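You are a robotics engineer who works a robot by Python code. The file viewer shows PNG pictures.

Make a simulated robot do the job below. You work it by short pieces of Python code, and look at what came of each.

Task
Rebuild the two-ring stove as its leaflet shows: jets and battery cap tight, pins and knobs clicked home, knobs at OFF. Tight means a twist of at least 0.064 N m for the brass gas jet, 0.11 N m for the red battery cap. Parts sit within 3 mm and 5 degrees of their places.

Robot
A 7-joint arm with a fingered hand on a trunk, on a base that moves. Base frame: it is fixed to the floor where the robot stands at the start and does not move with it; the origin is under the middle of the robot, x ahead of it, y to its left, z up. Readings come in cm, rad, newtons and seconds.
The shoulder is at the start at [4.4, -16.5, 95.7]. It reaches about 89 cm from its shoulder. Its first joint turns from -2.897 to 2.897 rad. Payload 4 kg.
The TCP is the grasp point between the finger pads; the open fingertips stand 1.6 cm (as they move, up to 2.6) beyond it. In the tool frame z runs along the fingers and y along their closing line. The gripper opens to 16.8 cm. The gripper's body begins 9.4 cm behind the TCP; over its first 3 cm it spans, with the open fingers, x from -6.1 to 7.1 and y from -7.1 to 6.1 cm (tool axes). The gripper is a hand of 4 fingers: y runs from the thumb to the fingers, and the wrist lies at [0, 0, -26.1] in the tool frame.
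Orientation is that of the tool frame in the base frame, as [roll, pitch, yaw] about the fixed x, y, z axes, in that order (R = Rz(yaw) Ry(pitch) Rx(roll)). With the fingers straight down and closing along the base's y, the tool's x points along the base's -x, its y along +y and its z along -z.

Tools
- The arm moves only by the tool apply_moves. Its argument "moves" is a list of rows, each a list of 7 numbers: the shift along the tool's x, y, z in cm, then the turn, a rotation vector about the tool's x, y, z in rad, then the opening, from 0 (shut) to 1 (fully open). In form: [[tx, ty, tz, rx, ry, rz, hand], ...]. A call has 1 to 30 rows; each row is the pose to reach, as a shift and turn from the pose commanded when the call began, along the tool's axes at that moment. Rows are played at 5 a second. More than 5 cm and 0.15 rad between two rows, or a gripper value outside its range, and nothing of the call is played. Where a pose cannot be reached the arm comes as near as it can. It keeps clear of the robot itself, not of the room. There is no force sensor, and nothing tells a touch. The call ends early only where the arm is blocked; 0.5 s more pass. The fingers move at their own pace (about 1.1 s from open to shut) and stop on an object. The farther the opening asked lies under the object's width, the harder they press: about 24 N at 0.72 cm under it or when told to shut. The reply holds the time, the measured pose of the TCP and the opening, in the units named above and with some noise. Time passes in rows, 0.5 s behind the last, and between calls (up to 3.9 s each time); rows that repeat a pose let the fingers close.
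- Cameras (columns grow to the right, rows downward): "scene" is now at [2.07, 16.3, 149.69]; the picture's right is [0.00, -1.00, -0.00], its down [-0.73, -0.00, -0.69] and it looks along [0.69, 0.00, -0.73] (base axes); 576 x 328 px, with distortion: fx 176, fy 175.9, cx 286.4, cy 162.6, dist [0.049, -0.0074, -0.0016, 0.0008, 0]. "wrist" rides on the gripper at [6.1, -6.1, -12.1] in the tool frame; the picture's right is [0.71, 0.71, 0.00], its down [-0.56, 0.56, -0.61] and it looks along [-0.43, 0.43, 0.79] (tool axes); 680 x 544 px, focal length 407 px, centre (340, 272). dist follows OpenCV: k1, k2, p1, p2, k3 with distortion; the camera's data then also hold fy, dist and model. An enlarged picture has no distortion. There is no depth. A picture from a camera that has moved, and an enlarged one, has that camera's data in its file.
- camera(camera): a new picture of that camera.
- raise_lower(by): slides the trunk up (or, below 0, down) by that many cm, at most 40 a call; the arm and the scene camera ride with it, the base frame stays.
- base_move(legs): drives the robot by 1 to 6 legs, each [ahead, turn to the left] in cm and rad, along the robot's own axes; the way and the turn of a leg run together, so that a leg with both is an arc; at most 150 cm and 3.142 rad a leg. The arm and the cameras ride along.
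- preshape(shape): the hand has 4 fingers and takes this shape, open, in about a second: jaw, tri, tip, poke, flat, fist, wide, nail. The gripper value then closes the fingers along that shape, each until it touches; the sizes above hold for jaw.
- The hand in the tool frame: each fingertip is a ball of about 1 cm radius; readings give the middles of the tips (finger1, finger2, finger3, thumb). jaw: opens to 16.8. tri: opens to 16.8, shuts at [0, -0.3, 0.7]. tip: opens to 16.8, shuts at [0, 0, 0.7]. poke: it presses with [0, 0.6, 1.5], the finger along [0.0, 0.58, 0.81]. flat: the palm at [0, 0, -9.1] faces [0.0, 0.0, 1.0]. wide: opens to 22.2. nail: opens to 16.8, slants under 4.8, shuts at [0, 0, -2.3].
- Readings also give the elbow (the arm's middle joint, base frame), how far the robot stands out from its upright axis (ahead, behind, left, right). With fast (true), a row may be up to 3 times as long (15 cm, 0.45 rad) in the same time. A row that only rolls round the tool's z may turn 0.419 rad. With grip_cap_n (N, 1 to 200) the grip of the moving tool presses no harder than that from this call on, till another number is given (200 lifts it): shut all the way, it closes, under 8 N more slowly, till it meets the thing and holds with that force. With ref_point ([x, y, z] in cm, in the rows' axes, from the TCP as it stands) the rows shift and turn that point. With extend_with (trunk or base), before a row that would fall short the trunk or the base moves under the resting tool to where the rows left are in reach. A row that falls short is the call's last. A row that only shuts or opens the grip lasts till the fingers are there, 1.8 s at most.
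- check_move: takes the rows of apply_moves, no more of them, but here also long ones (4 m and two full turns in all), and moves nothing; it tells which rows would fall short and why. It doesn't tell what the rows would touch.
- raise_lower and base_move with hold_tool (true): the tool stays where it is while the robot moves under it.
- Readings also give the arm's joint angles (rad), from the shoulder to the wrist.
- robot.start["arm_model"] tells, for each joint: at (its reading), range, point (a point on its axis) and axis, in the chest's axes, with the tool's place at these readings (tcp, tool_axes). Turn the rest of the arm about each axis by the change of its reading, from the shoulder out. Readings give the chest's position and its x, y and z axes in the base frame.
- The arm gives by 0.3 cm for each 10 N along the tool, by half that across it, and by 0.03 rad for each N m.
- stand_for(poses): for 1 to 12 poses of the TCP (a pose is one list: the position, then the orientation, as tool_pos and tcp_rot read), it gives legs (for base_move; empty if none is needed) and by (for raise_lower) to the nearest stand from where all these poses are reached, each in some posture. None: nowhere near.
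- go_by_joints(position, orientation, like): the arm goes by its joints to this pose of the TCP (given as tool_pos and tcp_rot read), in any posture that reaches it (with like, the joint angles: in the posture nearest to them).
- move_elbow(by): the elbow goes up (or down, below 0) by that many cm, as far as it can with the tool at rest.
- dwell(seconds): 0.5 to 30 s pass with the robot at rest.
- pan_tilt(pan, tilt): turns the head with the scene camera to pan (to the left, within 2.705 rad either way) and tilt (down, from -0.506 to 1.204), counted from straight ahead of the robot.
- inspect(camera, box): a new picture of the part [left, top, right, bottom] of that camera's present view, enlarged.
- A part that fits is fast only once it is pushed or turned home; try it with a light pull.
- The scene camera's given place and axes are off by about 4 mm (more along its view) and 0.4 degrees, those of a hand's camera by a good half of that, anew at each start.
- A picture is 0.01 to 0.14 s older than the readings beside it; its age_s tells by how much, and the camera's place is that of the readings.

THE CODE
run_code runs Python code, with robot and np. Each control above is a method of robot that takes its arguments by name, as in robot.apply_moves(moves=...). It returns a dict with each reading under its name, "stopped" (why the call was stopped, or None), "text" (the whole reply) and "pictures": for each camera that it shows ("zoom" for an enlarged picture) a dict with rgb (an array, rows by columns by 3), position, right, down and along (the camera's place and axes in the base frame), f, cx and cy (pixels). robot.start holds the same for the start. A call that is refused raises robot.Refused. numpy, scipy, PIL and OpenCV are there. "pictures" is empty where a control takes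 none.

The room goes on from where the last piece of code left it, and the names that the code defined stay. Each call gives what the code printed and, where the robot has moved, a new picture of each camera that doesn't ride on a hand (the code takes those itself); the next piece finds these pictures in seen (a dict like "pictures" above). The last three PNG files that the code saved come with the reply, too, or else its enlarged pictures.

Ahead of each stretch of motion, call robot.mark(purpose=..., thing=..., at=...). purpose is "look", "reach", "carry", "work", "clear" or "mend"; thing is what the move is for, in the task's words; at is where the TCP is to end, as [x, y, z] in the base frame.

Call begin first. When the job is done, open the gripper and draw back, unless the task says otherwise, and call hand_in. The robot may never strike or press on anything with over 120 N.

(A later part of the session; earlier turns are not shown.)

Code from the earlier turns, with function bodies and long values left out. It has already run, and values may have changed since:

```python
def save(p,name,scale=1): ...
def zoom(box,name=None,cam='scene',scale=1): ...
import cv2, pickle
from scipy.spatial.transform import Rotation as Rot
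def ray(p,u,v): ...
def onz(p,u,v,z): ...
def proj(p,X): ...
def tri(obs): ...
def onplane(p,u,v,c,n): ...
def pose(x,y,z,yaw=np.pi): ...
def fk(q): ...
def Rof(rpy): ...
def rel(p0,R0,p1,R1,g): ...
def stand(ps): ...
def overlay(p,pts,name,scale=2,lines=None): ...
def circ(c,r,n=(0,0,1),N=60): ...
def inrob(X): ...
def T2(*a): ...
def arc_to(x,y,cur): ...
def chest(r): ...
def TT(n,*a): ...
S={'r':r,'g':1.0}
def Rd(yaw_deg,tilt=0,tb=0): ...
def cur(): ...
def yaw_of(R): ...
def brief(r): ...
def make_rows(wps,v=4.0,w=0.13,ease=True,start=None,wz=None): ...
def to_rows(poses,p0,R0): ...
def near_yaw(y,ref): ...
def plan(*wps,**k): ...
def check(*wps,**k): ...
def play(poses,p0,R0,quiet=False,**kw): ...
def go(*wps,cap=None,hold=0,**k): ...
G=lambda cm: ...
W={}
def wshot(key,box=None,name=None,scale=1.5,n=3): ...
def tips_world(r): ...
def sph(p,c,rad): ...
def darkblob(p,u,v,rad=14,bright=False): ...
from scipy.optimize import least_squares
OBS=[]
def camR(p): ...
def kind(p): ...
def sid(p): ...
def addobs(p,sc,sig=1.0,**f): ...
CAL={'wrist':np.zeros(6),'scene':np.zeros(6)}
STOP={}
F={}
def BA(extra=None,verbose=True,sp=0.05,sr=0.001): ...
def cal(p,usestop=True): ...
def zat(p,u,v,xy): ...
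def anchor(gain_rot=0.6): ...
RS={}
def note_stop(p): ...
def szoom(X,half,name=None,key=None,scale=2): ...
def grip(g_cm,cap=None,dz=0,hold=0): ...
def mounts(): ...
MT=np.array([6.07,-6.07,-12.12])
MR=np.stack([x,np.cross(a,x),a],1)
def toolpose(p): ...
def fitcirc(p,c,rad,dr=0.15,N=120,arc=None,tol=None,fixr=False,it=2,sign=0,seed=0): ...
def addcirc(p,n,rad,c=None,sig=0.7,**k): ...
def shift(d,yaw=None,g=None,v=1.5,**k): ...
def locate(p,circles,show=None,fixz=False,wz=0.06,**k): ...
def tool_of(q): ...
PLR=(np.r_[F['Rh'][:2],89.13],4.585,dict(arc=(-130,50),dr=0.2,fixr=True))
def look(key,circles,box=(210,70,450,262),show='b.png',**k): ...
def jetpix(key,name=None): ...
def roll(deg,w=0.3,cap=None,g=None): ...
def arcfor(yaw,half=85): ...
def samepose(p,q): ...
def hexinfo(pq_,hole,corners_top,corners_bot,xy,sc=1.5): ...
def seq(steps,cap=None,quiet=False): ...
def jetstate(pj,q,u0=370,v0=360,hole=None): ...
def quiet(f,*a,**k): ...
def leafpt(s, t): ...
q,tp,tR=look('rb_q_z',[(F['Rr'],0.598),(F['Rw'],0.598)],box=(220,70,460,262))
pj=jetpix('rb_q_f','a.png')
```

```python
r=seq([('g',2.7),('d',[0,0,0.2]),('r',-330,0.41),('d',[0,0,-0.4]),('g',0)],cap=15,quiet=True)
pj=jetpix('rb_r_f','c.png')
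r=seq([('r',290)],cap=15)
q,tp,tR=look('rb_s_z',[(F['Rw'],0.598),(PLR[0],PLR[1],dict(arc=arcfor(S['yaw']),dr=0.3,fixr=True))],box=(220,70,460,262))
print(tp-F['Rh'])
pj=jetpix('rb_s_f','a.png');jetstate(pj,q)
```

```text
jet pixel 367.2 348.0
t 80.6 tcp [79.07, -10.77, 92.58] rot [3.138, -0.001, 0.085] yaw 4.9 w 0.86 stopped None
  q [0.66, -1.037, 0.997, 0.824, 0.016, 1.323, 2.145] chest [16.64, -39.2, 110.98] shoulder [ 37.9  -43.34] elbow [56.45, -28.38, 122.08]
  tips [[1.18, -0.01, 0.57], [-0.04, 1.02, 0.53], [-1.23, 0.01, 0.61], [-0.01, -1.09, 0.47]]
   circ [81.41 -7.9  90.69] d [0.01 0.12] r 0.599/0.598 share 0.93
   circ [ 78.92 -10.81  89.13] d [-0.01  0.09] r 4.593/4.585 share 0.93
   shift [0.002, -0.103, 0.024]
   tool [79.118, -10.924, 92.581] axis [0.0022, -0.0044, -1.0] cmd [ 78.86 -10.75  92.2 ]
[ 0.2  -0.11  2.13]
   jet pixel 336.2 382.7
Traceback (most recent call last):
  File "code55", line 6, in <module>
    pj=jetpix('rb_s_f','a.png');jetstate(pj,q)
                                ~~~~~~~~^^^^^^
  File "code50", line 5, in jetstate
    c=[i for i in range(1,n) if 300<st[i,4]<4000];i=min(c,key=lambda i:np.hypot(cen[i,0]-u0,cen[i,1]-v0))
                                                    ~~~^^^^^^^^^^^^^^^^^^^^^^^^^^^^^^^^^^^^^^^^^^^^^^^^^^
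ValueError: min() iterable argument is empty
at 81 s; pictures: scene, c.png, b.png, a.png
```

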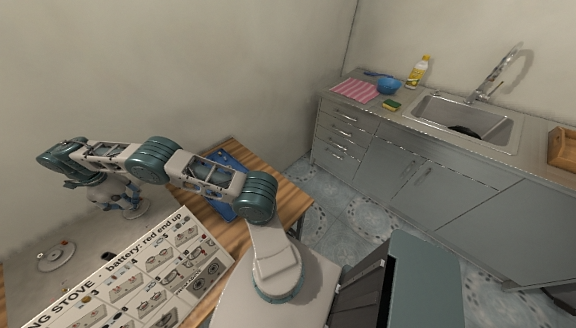

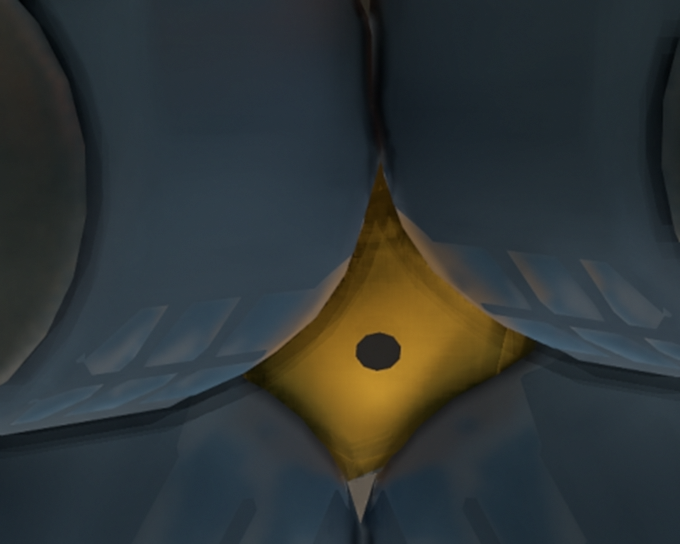

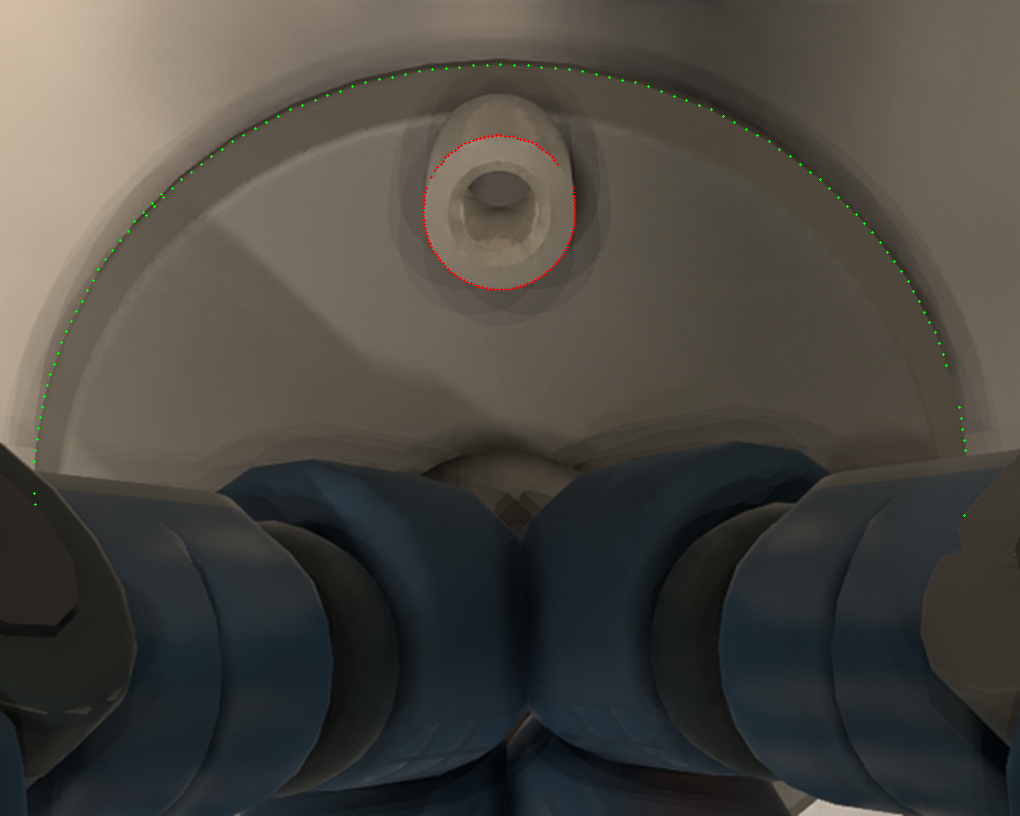

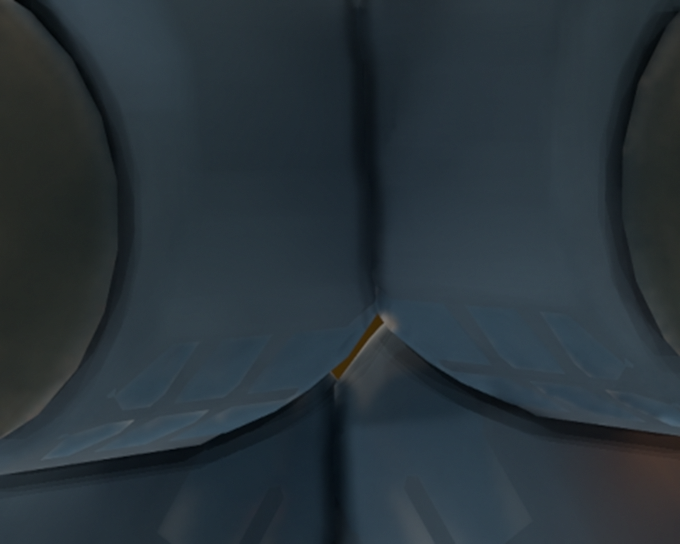

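```python
r=seq([('d',[0,0,0.3]),('g',2.7)],cap=15)
q,tp,tR=look('rb_t_z',[(F['Rw'],0.598),(PLR[0],PLR[1],dict(arc=arcfor(S['yaw']),dr=0.3,fixr=True))],box=(220,70,460,262))
print(tp-F['Rh'])
pj=wshot('rb_t_f',[300,195,380,259],'a.png',1.5);jetstate(pj,q)
```

```text
t 81.9 tcp [79.08, -10.78, 92.22] rot [3.138, -0.002, 0.089] yaw 5.1 w 2.7 stopped None
  q [0.665, -1.045, 0.995, 0.831, 0.016, 1.316, 2.143] chest [16.77, -39.15, 110.93] shoulder [ 37.99 -43.37] elbow [56.52, -28.52, 121.98]
  tips [[2.31, -0.05, 0.58], [-0.03, 2.36, 0.62], [-2.3, 0.04, 0.7], [-0.04, -2.28, 0.67]]
   circ [81.41 -7.9  90.69] d [-0.04  0.08] r 0.597/0.598 share 0.91
   circ [ 78.92 -10.81  89.13] d [-0.05  0.06] r 4.586/4.585 share 0.91
   shift [0.06, -0.057, 0.068]
   tool [79.049, -10.828, 92.387] axis [0.0015, -0.0041, -1.0] cmd [ 78.86 -10.75  92.5 ]
[ 0.13 -0.02  1.93]
   jet px [350.1 371.4] top above boss 1.39 lateral [ 0.01 -0.01]
at 82 s; pictures: scene, b.png, a.png
```

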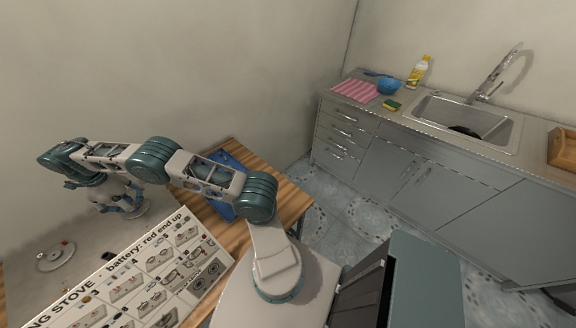

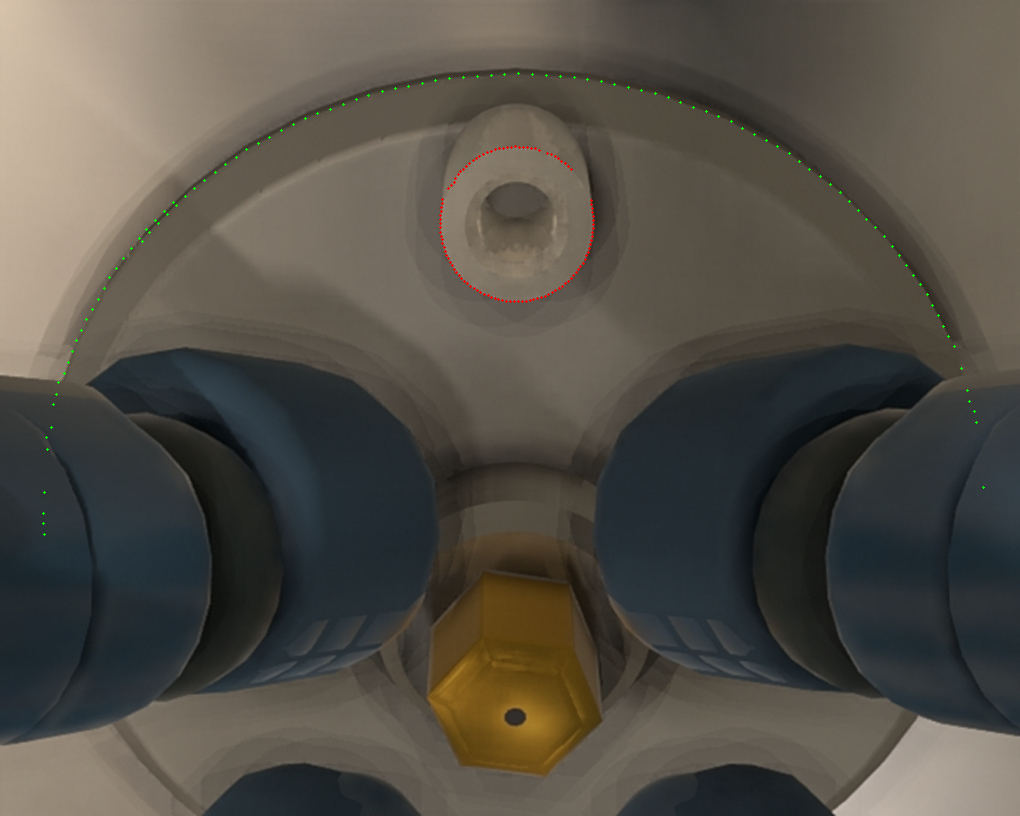

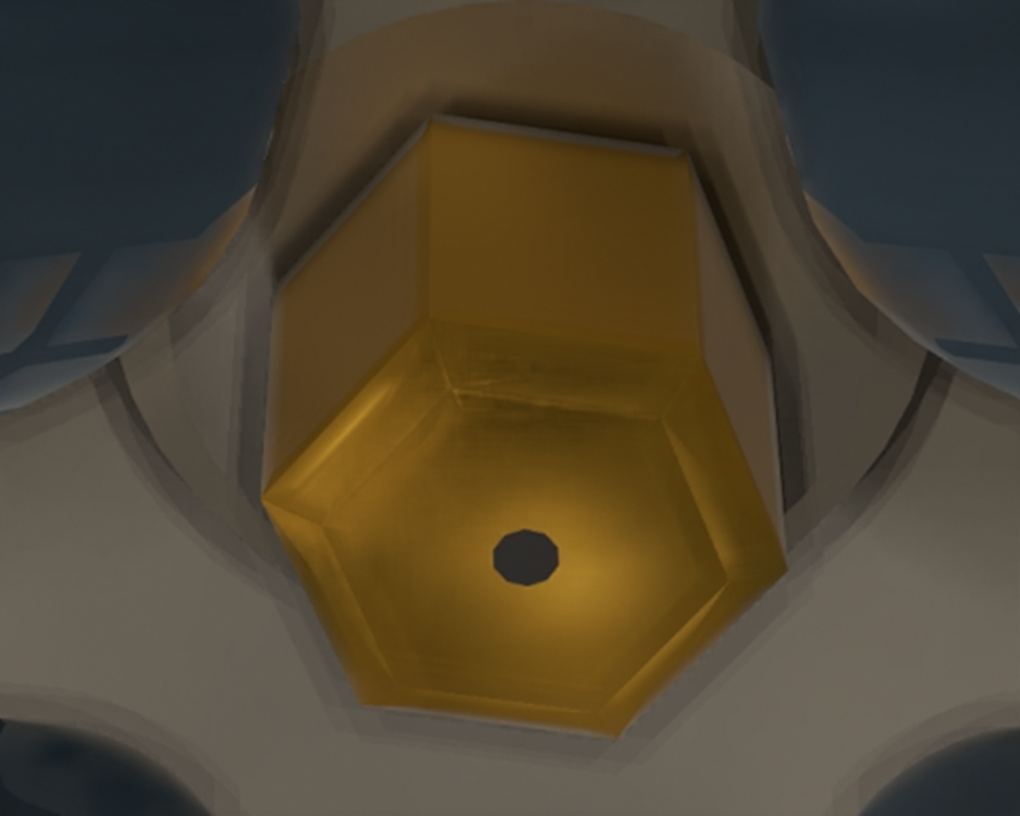

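```python
pq_=samepose(pj,q)
hexinfo(pq_,(526,557),[(428,316),(704,352),(788,570),(618,738),(362,703),(262,497)],[(0,(433,114)),(1,(688,150))],F['Rh'])
print(fitcirc(q,F['Rh'],1.1,dr=0.1,arc=(S['yaw']+45-35,S['yaw']+45+35),fixr=True)[:3])
overlay(pq_,[circ(F['Rh'],1.1,N=200)],'a.png',1.5)
sz=szoom(np.array([78.9,-10.8,91]),12,'c.png',key='rb_t')
```

```text
top z if on axis 91.84 lateral [ 0.01 -0.01]
r [0.79 0.79 0.78 0.79 0.78 0.78] corner angles mod 60 [10.8 10.5 10.1 10.3 10.7 10.5]
bottom z 90.55
bottom z 90.56
(array([ 78.91, -10.84,  90.45]), np.float64(1.099641702136086), np.float64(1.0))
at 82 s; pictures: a.png, c.png
```

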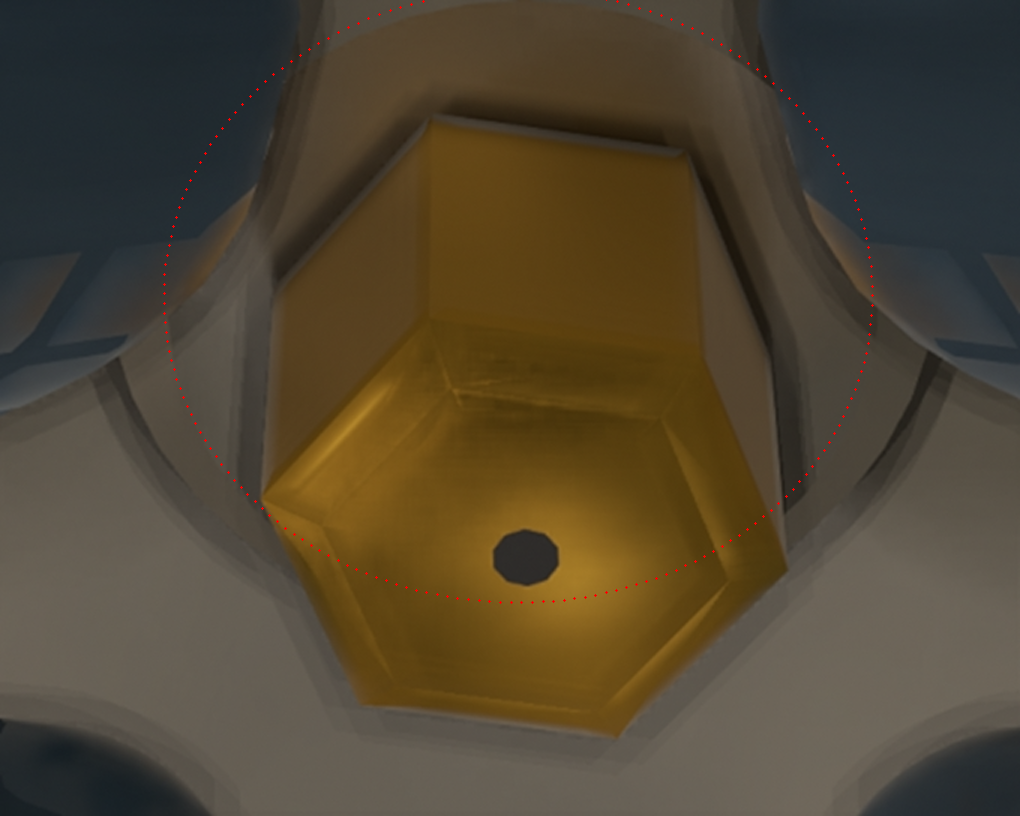

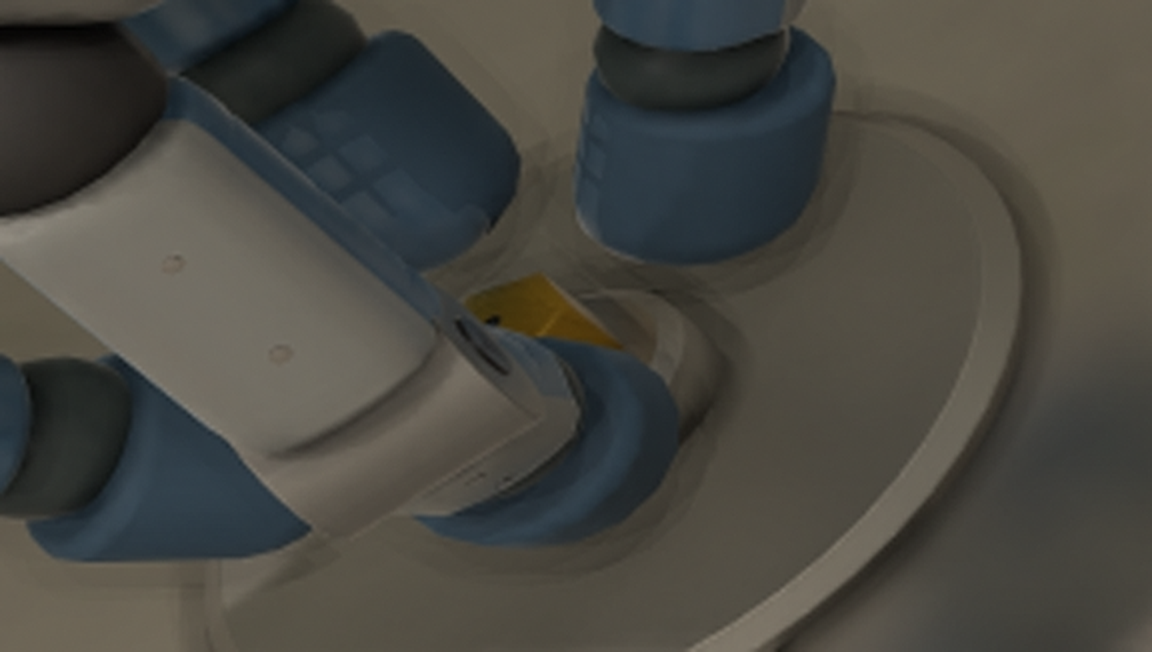

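```python
r=seq([('d',[-0.1,0,-0.5]),('g',0),('d',[0,0,-0.15])],cap=15)
pj=wshot('rb_u_f',[300,200,380,264],'c.png',1.0,n=2)
r=seq([('r',18,0.11)],cap=15)
pj=wshot('rb_v_f',[300,200,380,264],'b.png',1.0,n=2)
r=seq([('r',22,0.13)],cap=15)
pj=wshot('rb_w_f',[300,200,380,264],'a.png',1.0,n=2)
```

```text
t 83.4 tcp [78.84, -10.71, 91.64] rot [3.138, -0.002, 0.089] yaw 5.1 w 0.96 stopped None
  q [0.674, -1.056, 1.002, 0.843, 0.016, 1.297, 2.147] chest [16.77, -39.16, 110.94] shoulder [ 37.93 -43.53] elbow [56.75, -28.36, 121.88]
  tips [[1.45, -0.02, 0.62], [0.03, 1.42, 0.73], [-1.29, 0.05, 0.6], [0.07, -1.45, 0.64]]
t 84.4 tcp [78.78, -10.71, 91.62] rot [3.139, 0.001, -0.22] yaw 347.4 w 0.92 stopped None
  q [0.656, -1.035, 0.99, 0.866, 0.01, 1.288, 2.457] chest [16.77, -39.15, 110.93] shoulder [ 38.04 -43.23] elbow [56.45, -28.4, 122.28]
  tips [[1.45, -0.02, 0.62], [-0.04, 1.4, 0.74], [-1.38, 0.06, 0.73], [0.01, -1.27, 0.62]]
t 85.4 tcp [78.97, -10.55, 91.56] rot [3.138, -0.001, -0.601] yaw 325.6 w 0.83 stopped None
  q [0.649, -1.026, 0.991, 0.862, 0.009, 1.292, 2.836] chest [16.79, -39.15, 110.93] shoulder [ 38.1  -43.13] elbow [56.67, -28.23, 122.19]
  tips [[1.45, -0.02, 0.62], [-0.09, 1.54, 0.71], [-1.38, 0.06, 0.73], [0.03, -1.23, 0.58]]
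at 85 s; pictures: scene, c.png, b.png, a.png
```

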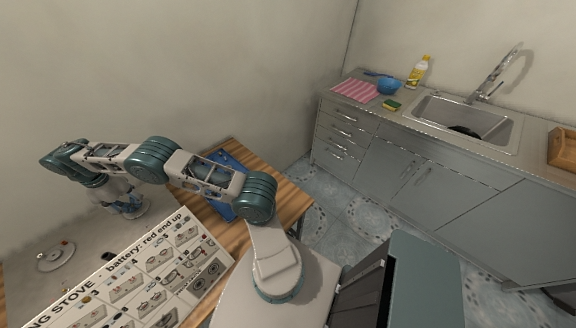

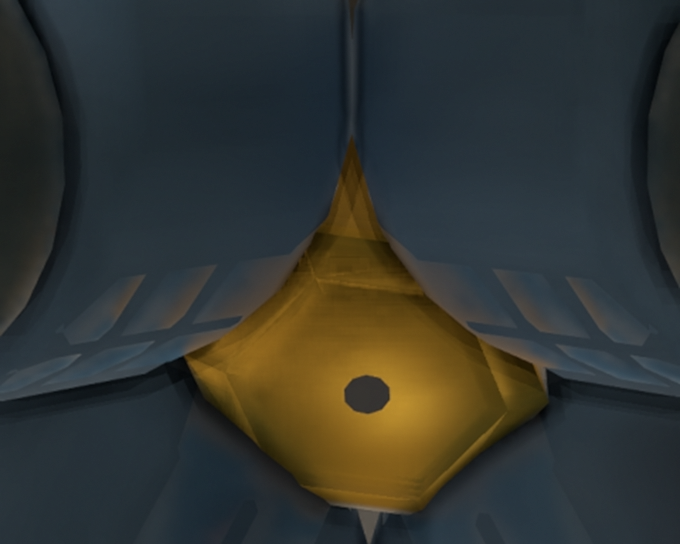

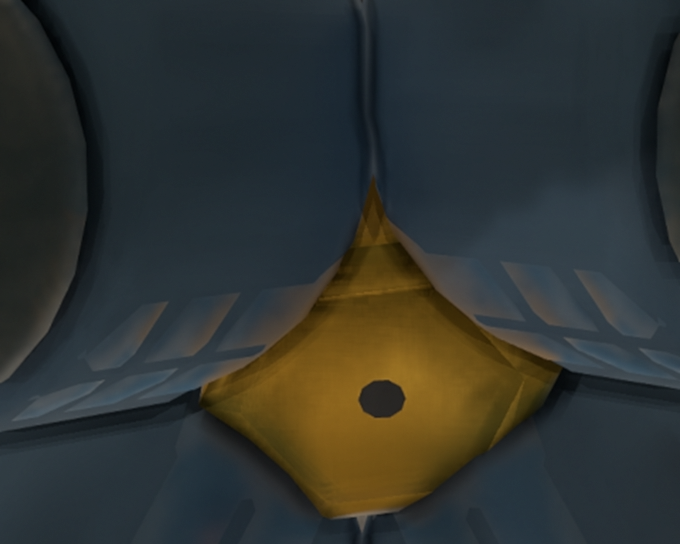

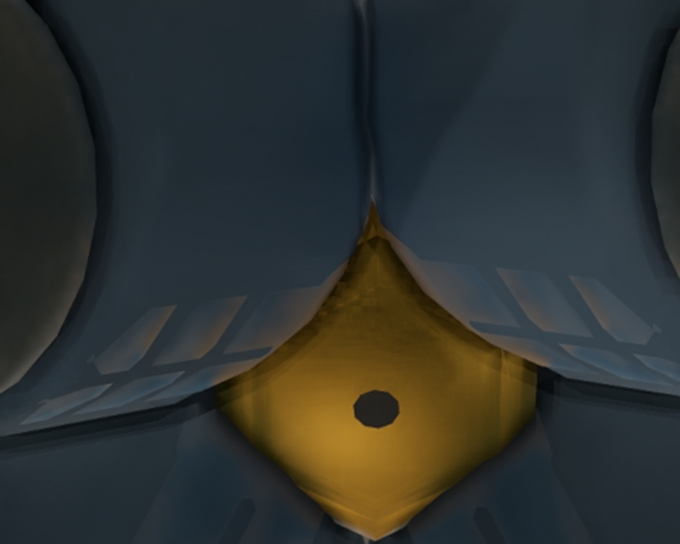

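```python
robot.mark(purpose='clear',thing='brass gas jet',at=[78.8,-10.8,94])
r=seq([('d',[0,0,0.15]),('g',3.0),('d',[0,0,1.8])],cap=15)
q,tp,tR=look('rb_x_z',[(F['Rr'],0.598),(F['Rw'],0.598)],box=(220,70,460,262))
pj=wshot('rb_x_f',[300,170,380,234],'a.png',1.5);jetstate(pj,q)
```

```text
t 87.1 tcp [78.91, -10.68, 93.44] rot [3.139, -0.001, -0.611] yaw 325.0 w 3.12 stopped None
  q [0.639, -1.014, 0.956, 0.86, 0.009, 1.328, 2.845] chest [16.77, -39.15, 110.93] shoulder [ 38.14 -42.97] elbow [56.45, -28.4, 123.08]
  tips [[2.54, -0.04, 0.6], [0.02, 2.52, 0.72], [-2.35, 0.01, 0.66], [-0.04, -2.49, 0.67]]
   circ [ 81.86 -13.31  90.65] d [-0.05  0.18] r 0.598/0.598 share 0.65
   circ [81.41 -7.9  90.69] d [-0.04  0.19] r 0.600/0.598 share 0.84
   shift [0.036, -0.188, -0.032]
   tool [78.865, -10.899, 93.539] axis [-0.0016, -0.0047, -1.0] cmd [ 78.76 -10.75  93.8 ]
   jet px [356.3 413.5] top above boss 1.34 lateral [ 0.   -0.02]
at 87 s; pictures: scene, b.png, a.png
```

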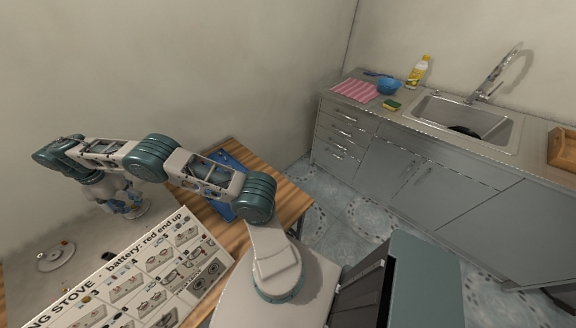

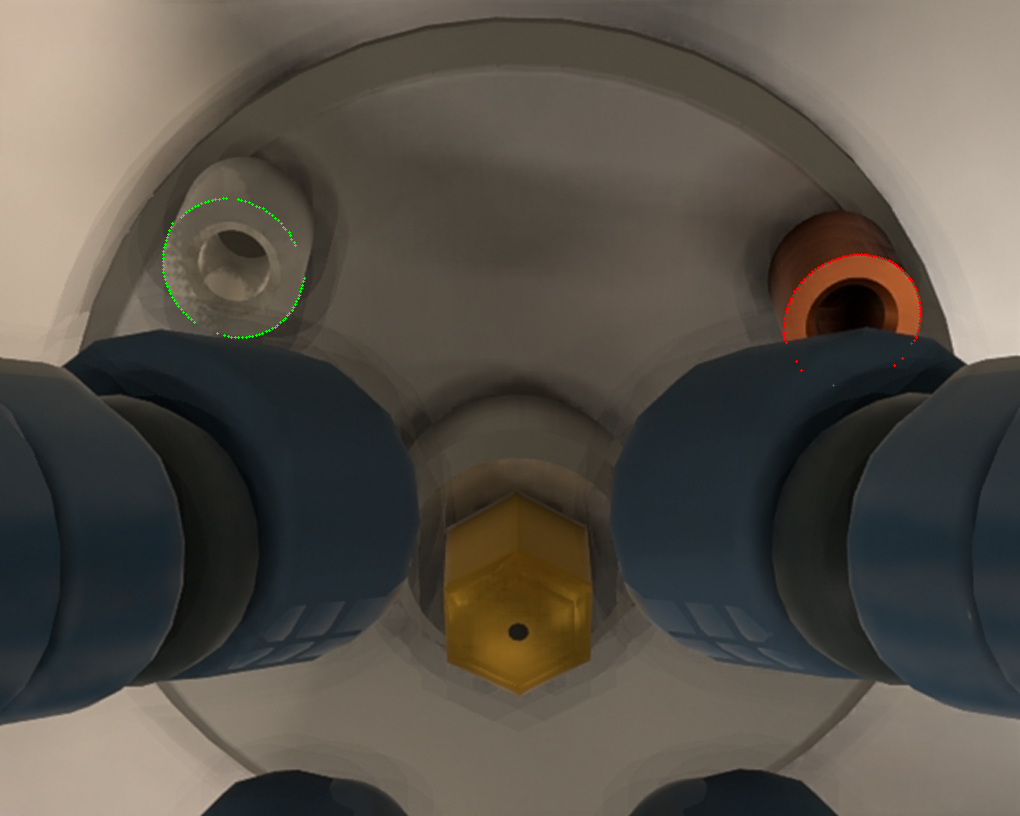

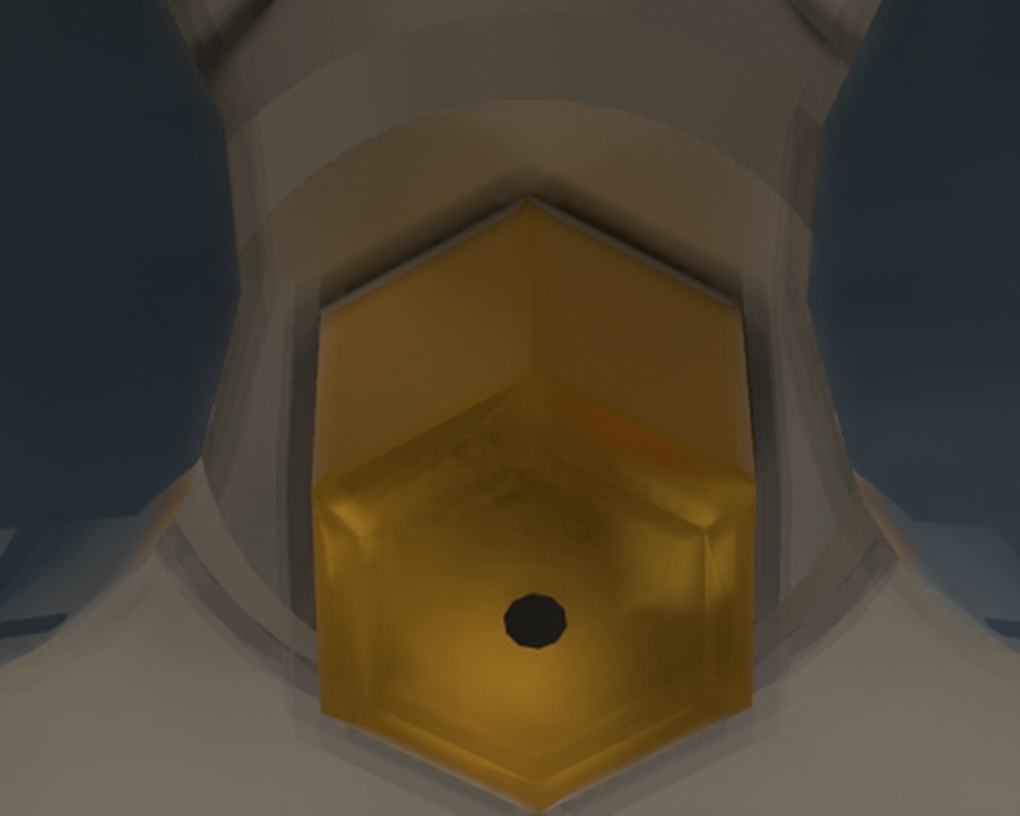

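```python
RL=dict(Rh_top=90.48)
anchor()
print(S['yaw'])
J2=F['jet2'].copy();print(J2)
wp=[([79.5,-14,97],-25,G(3.2)),([86,-42,95],80,G(3.2)),([J2[0]-0.3,J2[1],88.3],124.6,G(3.2))]
check(*wp,([J2[0],J2[1],83.7],124.6,G(3.2)))
```

```text
-35.0
[ 91.51 -52.4   83.56]
28 every row is in reach
fingertips at the last pose, as now bent (base frame): [[90.1, -50.4, 83.2], [93.5, -51.0, 83.1], [92.8, -54.4, 83.1], [89.4, -53.8, 83.2]]
at 87 s; pictures: scene
```

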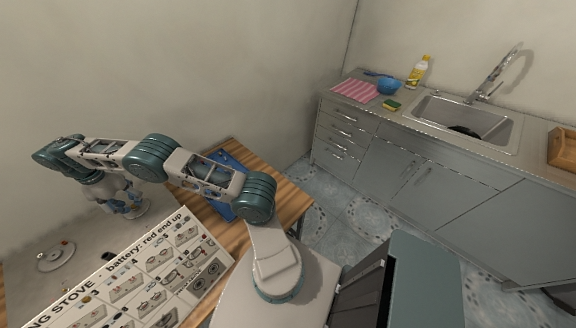

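```python
robot.mark(purpose='reach',thing='brass gas jet',at=[91.5,-52.4,83.7])
r=go(*wp)
p=wshot('j2a',name='a.png');note_stop(p)
overlay(cal(p),[np.array([F[k] for k in ('jet2','w1','w2','r2','bat','post1')])],'a.png',1.5)
p=wshot('j2a_z',[200,40,480,264],'b.png')
```

```text
t 92.4 tcp [91.18, -52.28, 88.21] rot [-3.141, 0.003, 2.173] yaw 124.5 w 3.27 stopped None
  q [0.822, -0.408, 1.244, 0.485, 0.012, 1.412, -0.733] chest [16.65, -39.1, 110.42] shoulder [ 36.74 -45.67] elbow [62.65, -48.73, 115.15]
  tips [[2.57, -0.02, 0.69], [0.02, 2.59, 0.71], [-2.54, -0.07, 0.81], [-0.01, -2.56, 0.57]]
at 92 s; pictures: scene, a.png, b.png
```

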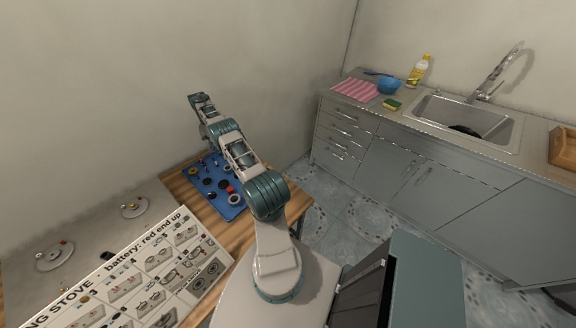

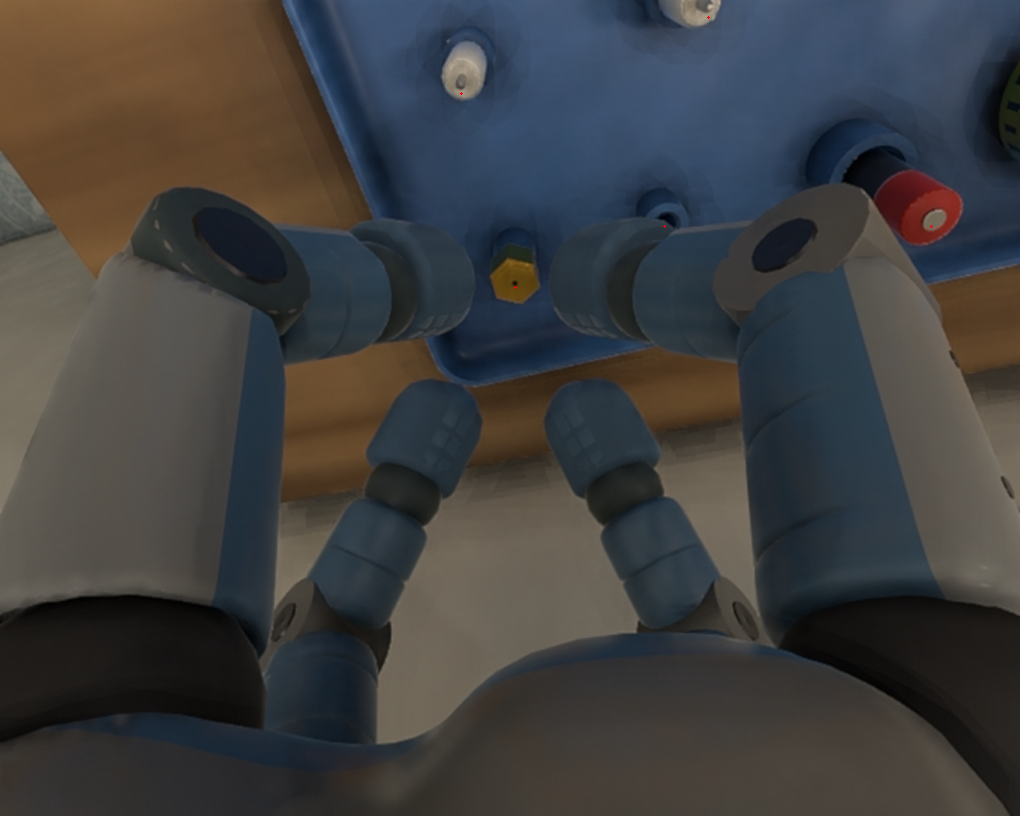

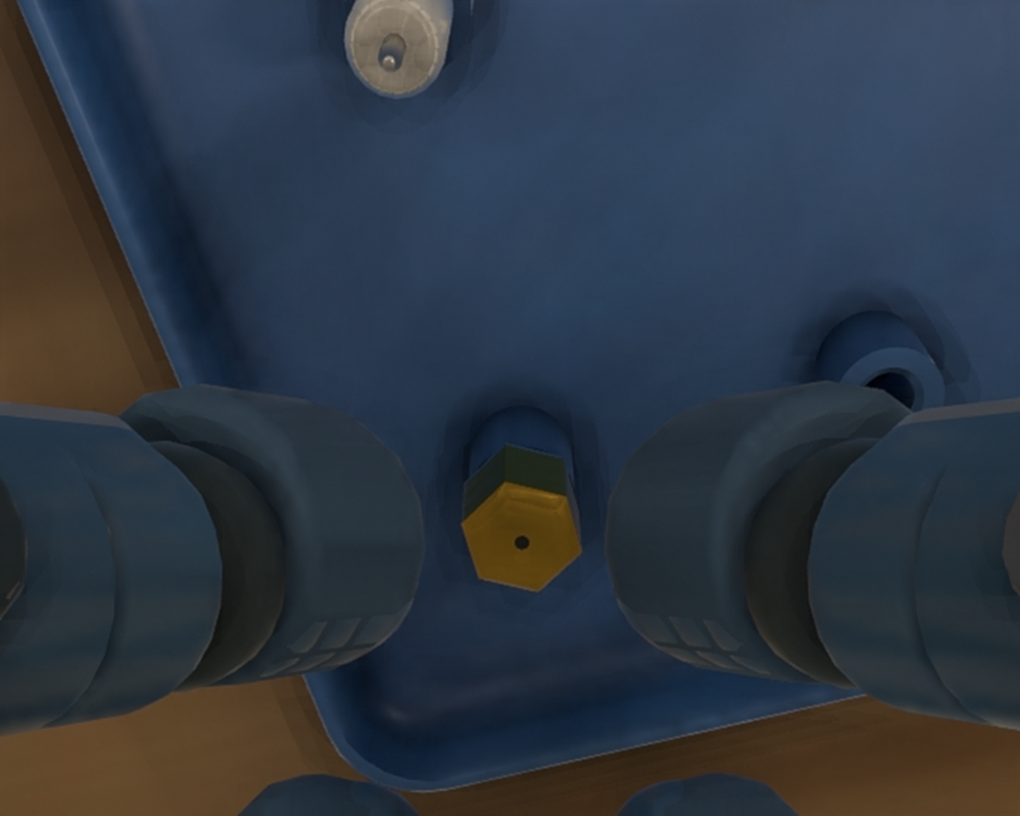

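```python
def mu_of(s):
    if s not in RS: return np.zeros(6)
    rr,p=RS[s];p0=np.array(rr['tool_pos']);R0=Rof(rr['tcp_rot']);R=camR(p)
    return 0.5*np.r_[R.T@(p0+R0@MT-p['position']),Rot.from_matrix(R.T@R0@MR).as_rotvec()]
M=np.array([2*mu_of(s) for s in RS]);print(len(M),M.mean(0).round(4).tolist(),M.std(0).round(4).tolist())
def BA(verbose=True,sp=0.055,sr=0.0009,skip=()):
    names=sorted({o['n'] for o in OBS});names=[n for n in names if n not in skip and len({o['s'] for o in OBS if o['n']==n})>1]
    ob=[o for o in OBS if o['n'] in names];stops=sorted({o['s'] for o in ob})
    ni={n:i for i,n in enumerate(names)};si={s:i for i,s in enumerate(stops)}
    X0=[]
    for n in names:
        if n in F: X0.append(F[n]);continue
        A=np.zeros((3,3));b=np.zeros(3)
        for o in ob:
            if o['n']==n: d=o['R']@o['dc'];Mx=np.eye(3)-np.outer(d,d);A+=Mx;b+=Mx@o['pos']
        X0.append(np.linalg.solve(A,b))
    I=np.array([ni[o['n']] for o in ob]);J=np.array([si[o['s']] for o in ob]);K=np.array([o['k']=='scene' for o in ob]).astype(int)
    PO=np.array([o['pos'] for o in ob]);RR=np.array([o['R'] for o in ob]);DC=np.array([o['dc'] for o in ob]);SG=np.array([o['sig'] for o in ob])
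    ns=len(stops);MU=np.array([mu_of(s) for s in stops]);SS=np.array([[sp]*3+[sr]*3 for s in stops])*np.array([1 if s in RS else 1.4 for s in stops])[:,None]
    def res(x):
        m=x[:12].reshape(2,6);st=x[12:12+6*ns].reshape(ns,6);X=x[12+6*ns:].reshape(-1,3)
        e=m[K]+st[J]
        c=np.einsum('nij,ni->nj',RR,X[I]-PO)-e[:,:3]
        c=Rot.from_rotvec(-e[:,3:]).apply(c)
        rr=(c[:,:2]/c[:,2:]-DC[:,:2]/DC[:,2:])/SG[:,None]
        return np.concatenate([rr.ravel(),m[0,:3]/0.2,m[0,3:]/0.004,m[1,:3]/np.array([.35,.35,.6]),m[1,3:]/0.006,((st-MU)/SS).ravel()])
    s=least_squares(res,np.r_[CAL['wrist'],CAL['scene'],np.ravel([STOP.get(k,mu_of(k)) for k in stops]),np.ravel(X0)],x_scale='jac',loss='soft_l1',f_scale=2)
    x=s.x;cov=np.sqrt(np.diag(np.linalg.inv(s.jac.T@s.jac)))
    CAL['wrist']=x[:6];CAL['scene']=x[6:12]
    for k,i in si.items(): STOP[k]=x[12+6*i:18+6*i]
    X=x[12+6*ns:].reshape(-1,3);SD=cov[12+6*ns:].reshape(-1,3)
    for n in names: F[n]=X[ni[n]]
    print('wrist',x[:3],np.round(x[3:6]*1000,1),cov[:3],'scene',x[6:9],np.round(x[9:12]*1000,1))
    for n in names:
        if verbose is True or n in verbose: print(' ',n,F[n],SD[ni[n]])
    rr=res(x)[:2*len(ob)].reshape(-1,2);print('rms',np.sqrt((rr**2).mean()).round(2),[(o['n'],float(o['s'][2]),np.round(e,1)) for o,e in zip(ob,rr) if np.abs(e).max()>3.5])
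def cal(p,usestop=True):
    s=sid(p);e=CAL[kind(p)]+(STOP[s] if usestop and s in STOP else mu_of(s));R=camR(p);q=dict(p)
    q['position']=np.array(p['position'])+R@e[:3];R=R@Rot.from_rotvec(e[3:]).as_matrix()
    q['right'],q['down'],q['along']=R.T;return q
F['Rpl']=PLR[0].copy()
for k,yaw,fs in [('rb_b_z',280,'p'),('rb_c_z',280,'rp'),('rb_d',280,'rp'),('rb_e',280,'rp'),('rb_g_z',110,'p'),('rb_i_z',325,'rw'),('rb_j_z',295,'rp'),('rb_k_z',130,'p'),('rb_l_z',325,'rw'),('rb_o_z',325,'rw'),('rb_q_z',325,'rw'),('rb_s_z',5,'wp'),('rb_t_z',5,'wp'),('rb_x_z',325,'rw')]:
    if 'r' in fs: quiet(addcirc,W[k],'Rr',0.598,dr=0.3,fixr=True,sig=1)
    if 'w' in fs: quiet(addcirc,W[k],'Rw',0.598,dr=0.3,fixr=True,sig=1)
    if 'p' in fs: quiet(addcirc,W[k],'Rpl',4.585,dr=0.3,fixr=True,arc=arcfor(yaw),sig=2)
addobs(W['j2a_z'],1.5,1,jet2=(522,543));addobs(W['j2a_z'],1.5,3,w2=(389,62))
addobs(W['j2a'],1.5,1.2,bat=(934,220),w1=(708,6))
BA(verbose=['Rh','Rw','Rr','Rpl','jet1','jet2','well','post1','Lh','w1','w2','r1','r2','bat'])
```

```text
22 [0.0081, -0.0511, 0.0172, -0.0001, -0.0005, -0.0004] [0.0732, 0.1034, 0.0723, 0.0012, 0.0013, 0.0009]
wrist [-0.    0.29  0.25] [-3.6 -4.4  4.3] [0.04 0.15 0.18] scene [ 0.07 -0.02  0.67] [ 6.  -2.4 -6.3]
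  Lh [77.09 12.15 90.41] [0.14 0.06 0.25]
  Rh [ 78.88 -10.76  90.37] [0.03 0.02 0.24]
  Rpl [ 78.9  -10.77  89.11] [0.02 0.02 0.24]
  Rr [ 81.83 -13.27  90.62] [0.02 0.02 0.24]
  Rw [81.39 -7.84 90.61] [0.02 0.02 0.24]
  bat [ 90.57 -41.78  85.86] [0.04 0.04 0.24]
  jet1 [ 91.06 -47.55  83.57] [0.04 0.04 0.24]
  jet2 [ 91.45 -52.33  83.55] [0.04 0.04 0.25]
  post1 [ 91.01 -47.5   82.12] [0.07 0.11 0.32]
  r1 [ 84.25 -35.58  85.2 ] [0.05 0.04 0.24]
  r2 [ 84.7  -41.04  85.19] [0.04 0.04 0.24]
  w1 [ 85.17 -47.05  85.25] [0.04 0.04 0.24]
  w2 [ 85.64 -52.5   85.23] [0.04 0.04 0.24]
  well [64.07 -0.45 92.34] [0.06 0.05 0.23]
rms 0.43 []
at 92 s; pictures: none, as the robot has not moved
```

```python
tp,tR=toolpose(W['j2a_z']);d=F['jet2']+[0,0,0.1]-tp;print(tp,d)
p0=S['cmd'][0].copy()
r=go((p0+[d[0],d[1],-2.0],124.6,G(3.2)),(p0+d,124.6,G(3.2)),v=1.6)
pj=wshot('j2b_f',[290,190,390,270],'a.png',1.0,n=2);note_stop(pj)
def spot(pj,lo=200,hi=4000):
    g=cv2.GaussianBlur(pj['rgb'].astype(np.float32),(0,0),1.5);yel=g[...,0]-g[...,2]
    n,lab,st,cen=cv2.connectedComponentsWithStats((yel<=8).astype(np.uint8))
    c=[i for i in range(1,n) if lo<st[i,4]<hi];i=min(c,key=lambda i:np.hypot(cen[i,0]-340,cen[i,1]-300));return cen[i]
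uv=spot(pj);q=cal(pj);tp,tR=tool_of(q);X=onz(q,*uv,F['jet2'][2]);print(uv,'jet-tool',X-tp)
```

```text
[ 91.21 -52.35  88.33] [ 0.25  0.02 -4.67]
t 93.6 tcp [91.41, -52.51, 83.87] rot [-3.141, 0.003, 2.173] yaw 124.5 w 3.27 stopped None
  q [0.831, -0.417, 1.353, 0.45, 0.009, 1.339, -0.728] chest [16.67, -39.11, 110.87] shoulder [ 36.69 -45.81] elbow [62.67, -48.88, 113.0]
  tips [[2.57, -0.02, 0.69], [0.02, 2.59, 0.71], [-2.54, -0.07, 0.81], [-0.01, -2.56, 0.57]]
[379.64 341.25] jet-tool [ 0.07  0.14 -0.29]
at 94 s; pictures: scene, a.png
```

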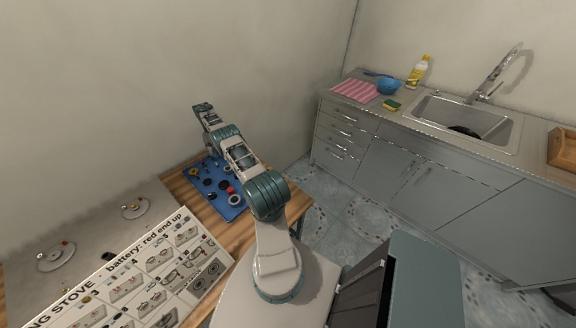

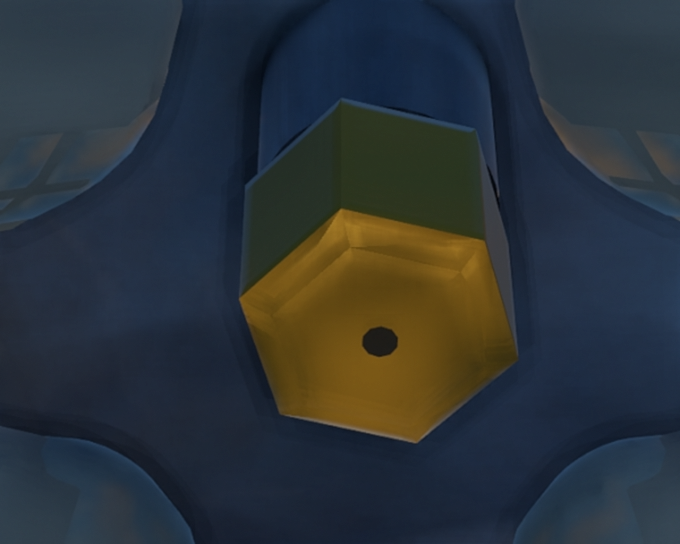

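```python
r=seq([('d',[0.07,0.12,-0.19]),('g',0)],cap=10)
pj=wshot('j2c_f',[300,200,380,264],'c.png',1.0,n=2);note_stop(pj)
robot.mark(purpose='carry',thing='brass gas jet',at=[77.1,12.15,92.2])
p0=S['cmd'][0].copy()
r=go((p0+[0,0,1.0],124.6,0),(p0+[0,0,2.2],124.6,0),(p0+[-0.8,0.3,5.0],127,0),([85,-42,96.5],180,0),([79.5,-24,99.5],255,0))
pj=wshot('j2d_f',[300,200,380,264],'a.png',1.0,n=2);note_stop(pj)
print(spot(W['j2c_f']),spot(pj))
```

```text
t 95.0 tcp [91.6, -52.27, 83.58] rot [-3.141, 0.003, 2.173] yaw 124.5 w 1.2 stopped None
  q [0.819, -0.403, 1.36, 0.443, 0.009, 1.339, -0.73] chest [16.68, -39.12, 110.85] shoulder [ 36.8  -45.65] elbow [62.91, -49.0, 112.9]
  tips [[1.54, 0.0, 0.62], [0.07, 1.45, 0.67], [-1.29, 0.0, 0.7], [0.0, -1.62, 0.57]]
t 99.4 tcp [79.58, -23.82, 99.29] rot [3.14, -0.001, -1.834] yaw 254.9 w 1.19 stopped None
  q [1.012, -1.218, 0.86, 0.808, -0.002, 1.473, -2.375] chest [16.75, -39.19, 110.46] shoulder [ 35.01 -48.32] elbow [54.12, -37.61, 124.83]
  tips [[1.54, 0.0, 0.62], [-0.02, 1.33, 0.63], [-1.1, 0.02, 0.74], [0.0, -1.62, 0.57]]
[351.82 330.26] [353.08 331.03]
at 99 s; pictures: scene, c.png, a.png
```

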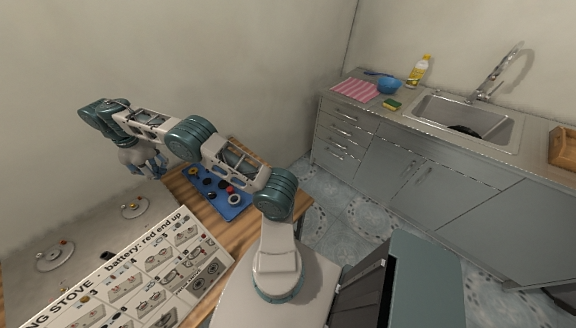

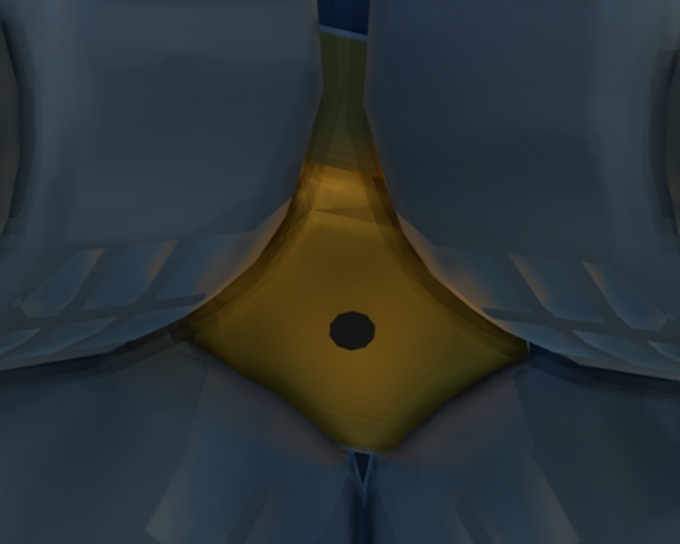

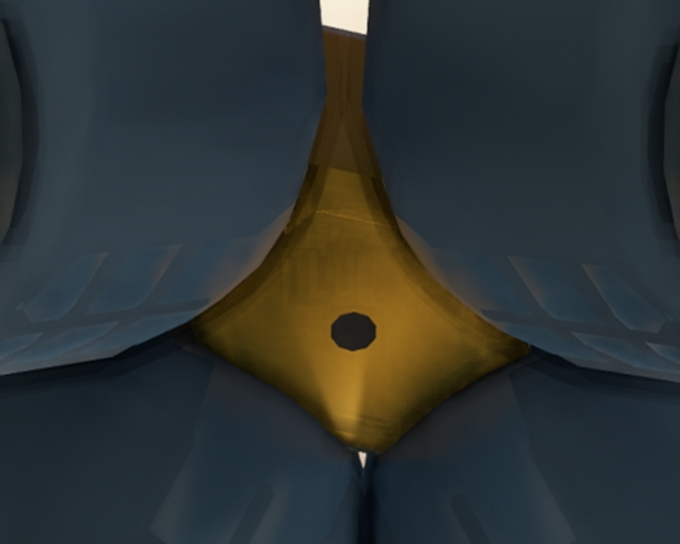

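```python
q=cal(W['j2c_f']);tp,tR=tool_of(q);X=onz(q,*spot(W['j2c_f']),F['jet2'][2]);jt2=tR.T@(X-tp);print('jet2 in tool',jt2,X-F['jet2'])
def base(legs,hold=False):
    r=robot.base_move(legs=[[float(a),float(b)] for a,b in legs],**({'hold_tool':True} if hold else {}));S['r']=r;S['cmd']=None
    S['yaw']=near_yaw(np.degrees(r['tcp_rot'][2]),S['yaw']+(0 if hold else np.degrees(sum(l[1] for l in legs))))
    S['cmd']=cur();brief(r);print('  base',np.round(chest(r),3).tolist(),'heading %.1f'%np.degrees(chest(r)[2]))
    if r['stopped']: print(r['text'])
    return r
r=base([[0,1.31]],hold=True)
```

```text
jet2 in tool [ 0.13 -0.15  0.02] [-0.08  0.01  0.  ]
t 111.0 tcp [79.93, -24.17, 99.47] rot [3.142, 0.0, -1.836] yaw 254.8 w 1.28 stopped None
  q [1.974, -0.679, 0.801, 0.922, 0.0, 1.419, -2.569] chest [16.6, -39.2, 110.67] shoulder [ 31.87 -39.26] elbow [52.18, -32.87, 126.04]
  tips [[1.54, 0.0, 0.62], [-0.05, 1.43, 0.64], [-1.36, 0.03, 0.67], [0.0, -1.62, 0.57]]
  base [16.6, -39.2, 1.6] heading 91.7
at 111 s; pictures: scene
```

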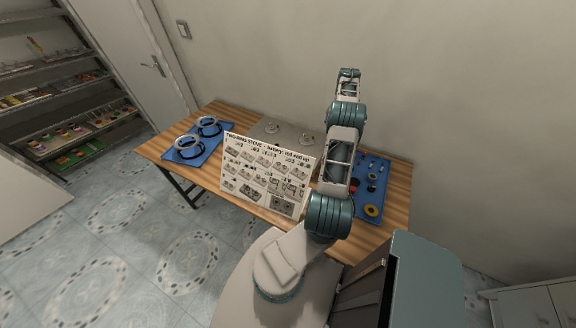

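```python
jt2=np.array([0.11,-0.125,0.055])
leg=arc_to(13.9,-3.5,chest(r));print(leg)
r=base([leg])
p=wshot('lb_a',name='a.png');note_stop(p)
overlay(cal(p),[np.array([F[k] for k in ('Lh','Lw','Lr')])],'a.png',1.5)
```

```text
[35.8145753591189, 0.09196660694619574]
t 114.0 tcp [75.56, 17.23, 99.45] rot [-3.141, 0.002, -1.746] yaw 260.0 w 1.27 stopped None
  q [1.974, -0.679, 0.801, 0.922, 0.0, 1.419, -2.569] chest [14.02, -3.48, 110.6] shoulder [29.23 -2.12] elbow [48.61, 5.97, 126.47]
  tips [[1.54, 0.0, 0.62], [-0.05, 1.43, 0.64], [-1.36, 0.03, 0.67], [0.0, -1.62, 0.57]]
  base [14.02, -3.48, 1.694] heading 97.0
at 114 s; pictures: scene, a.png
```

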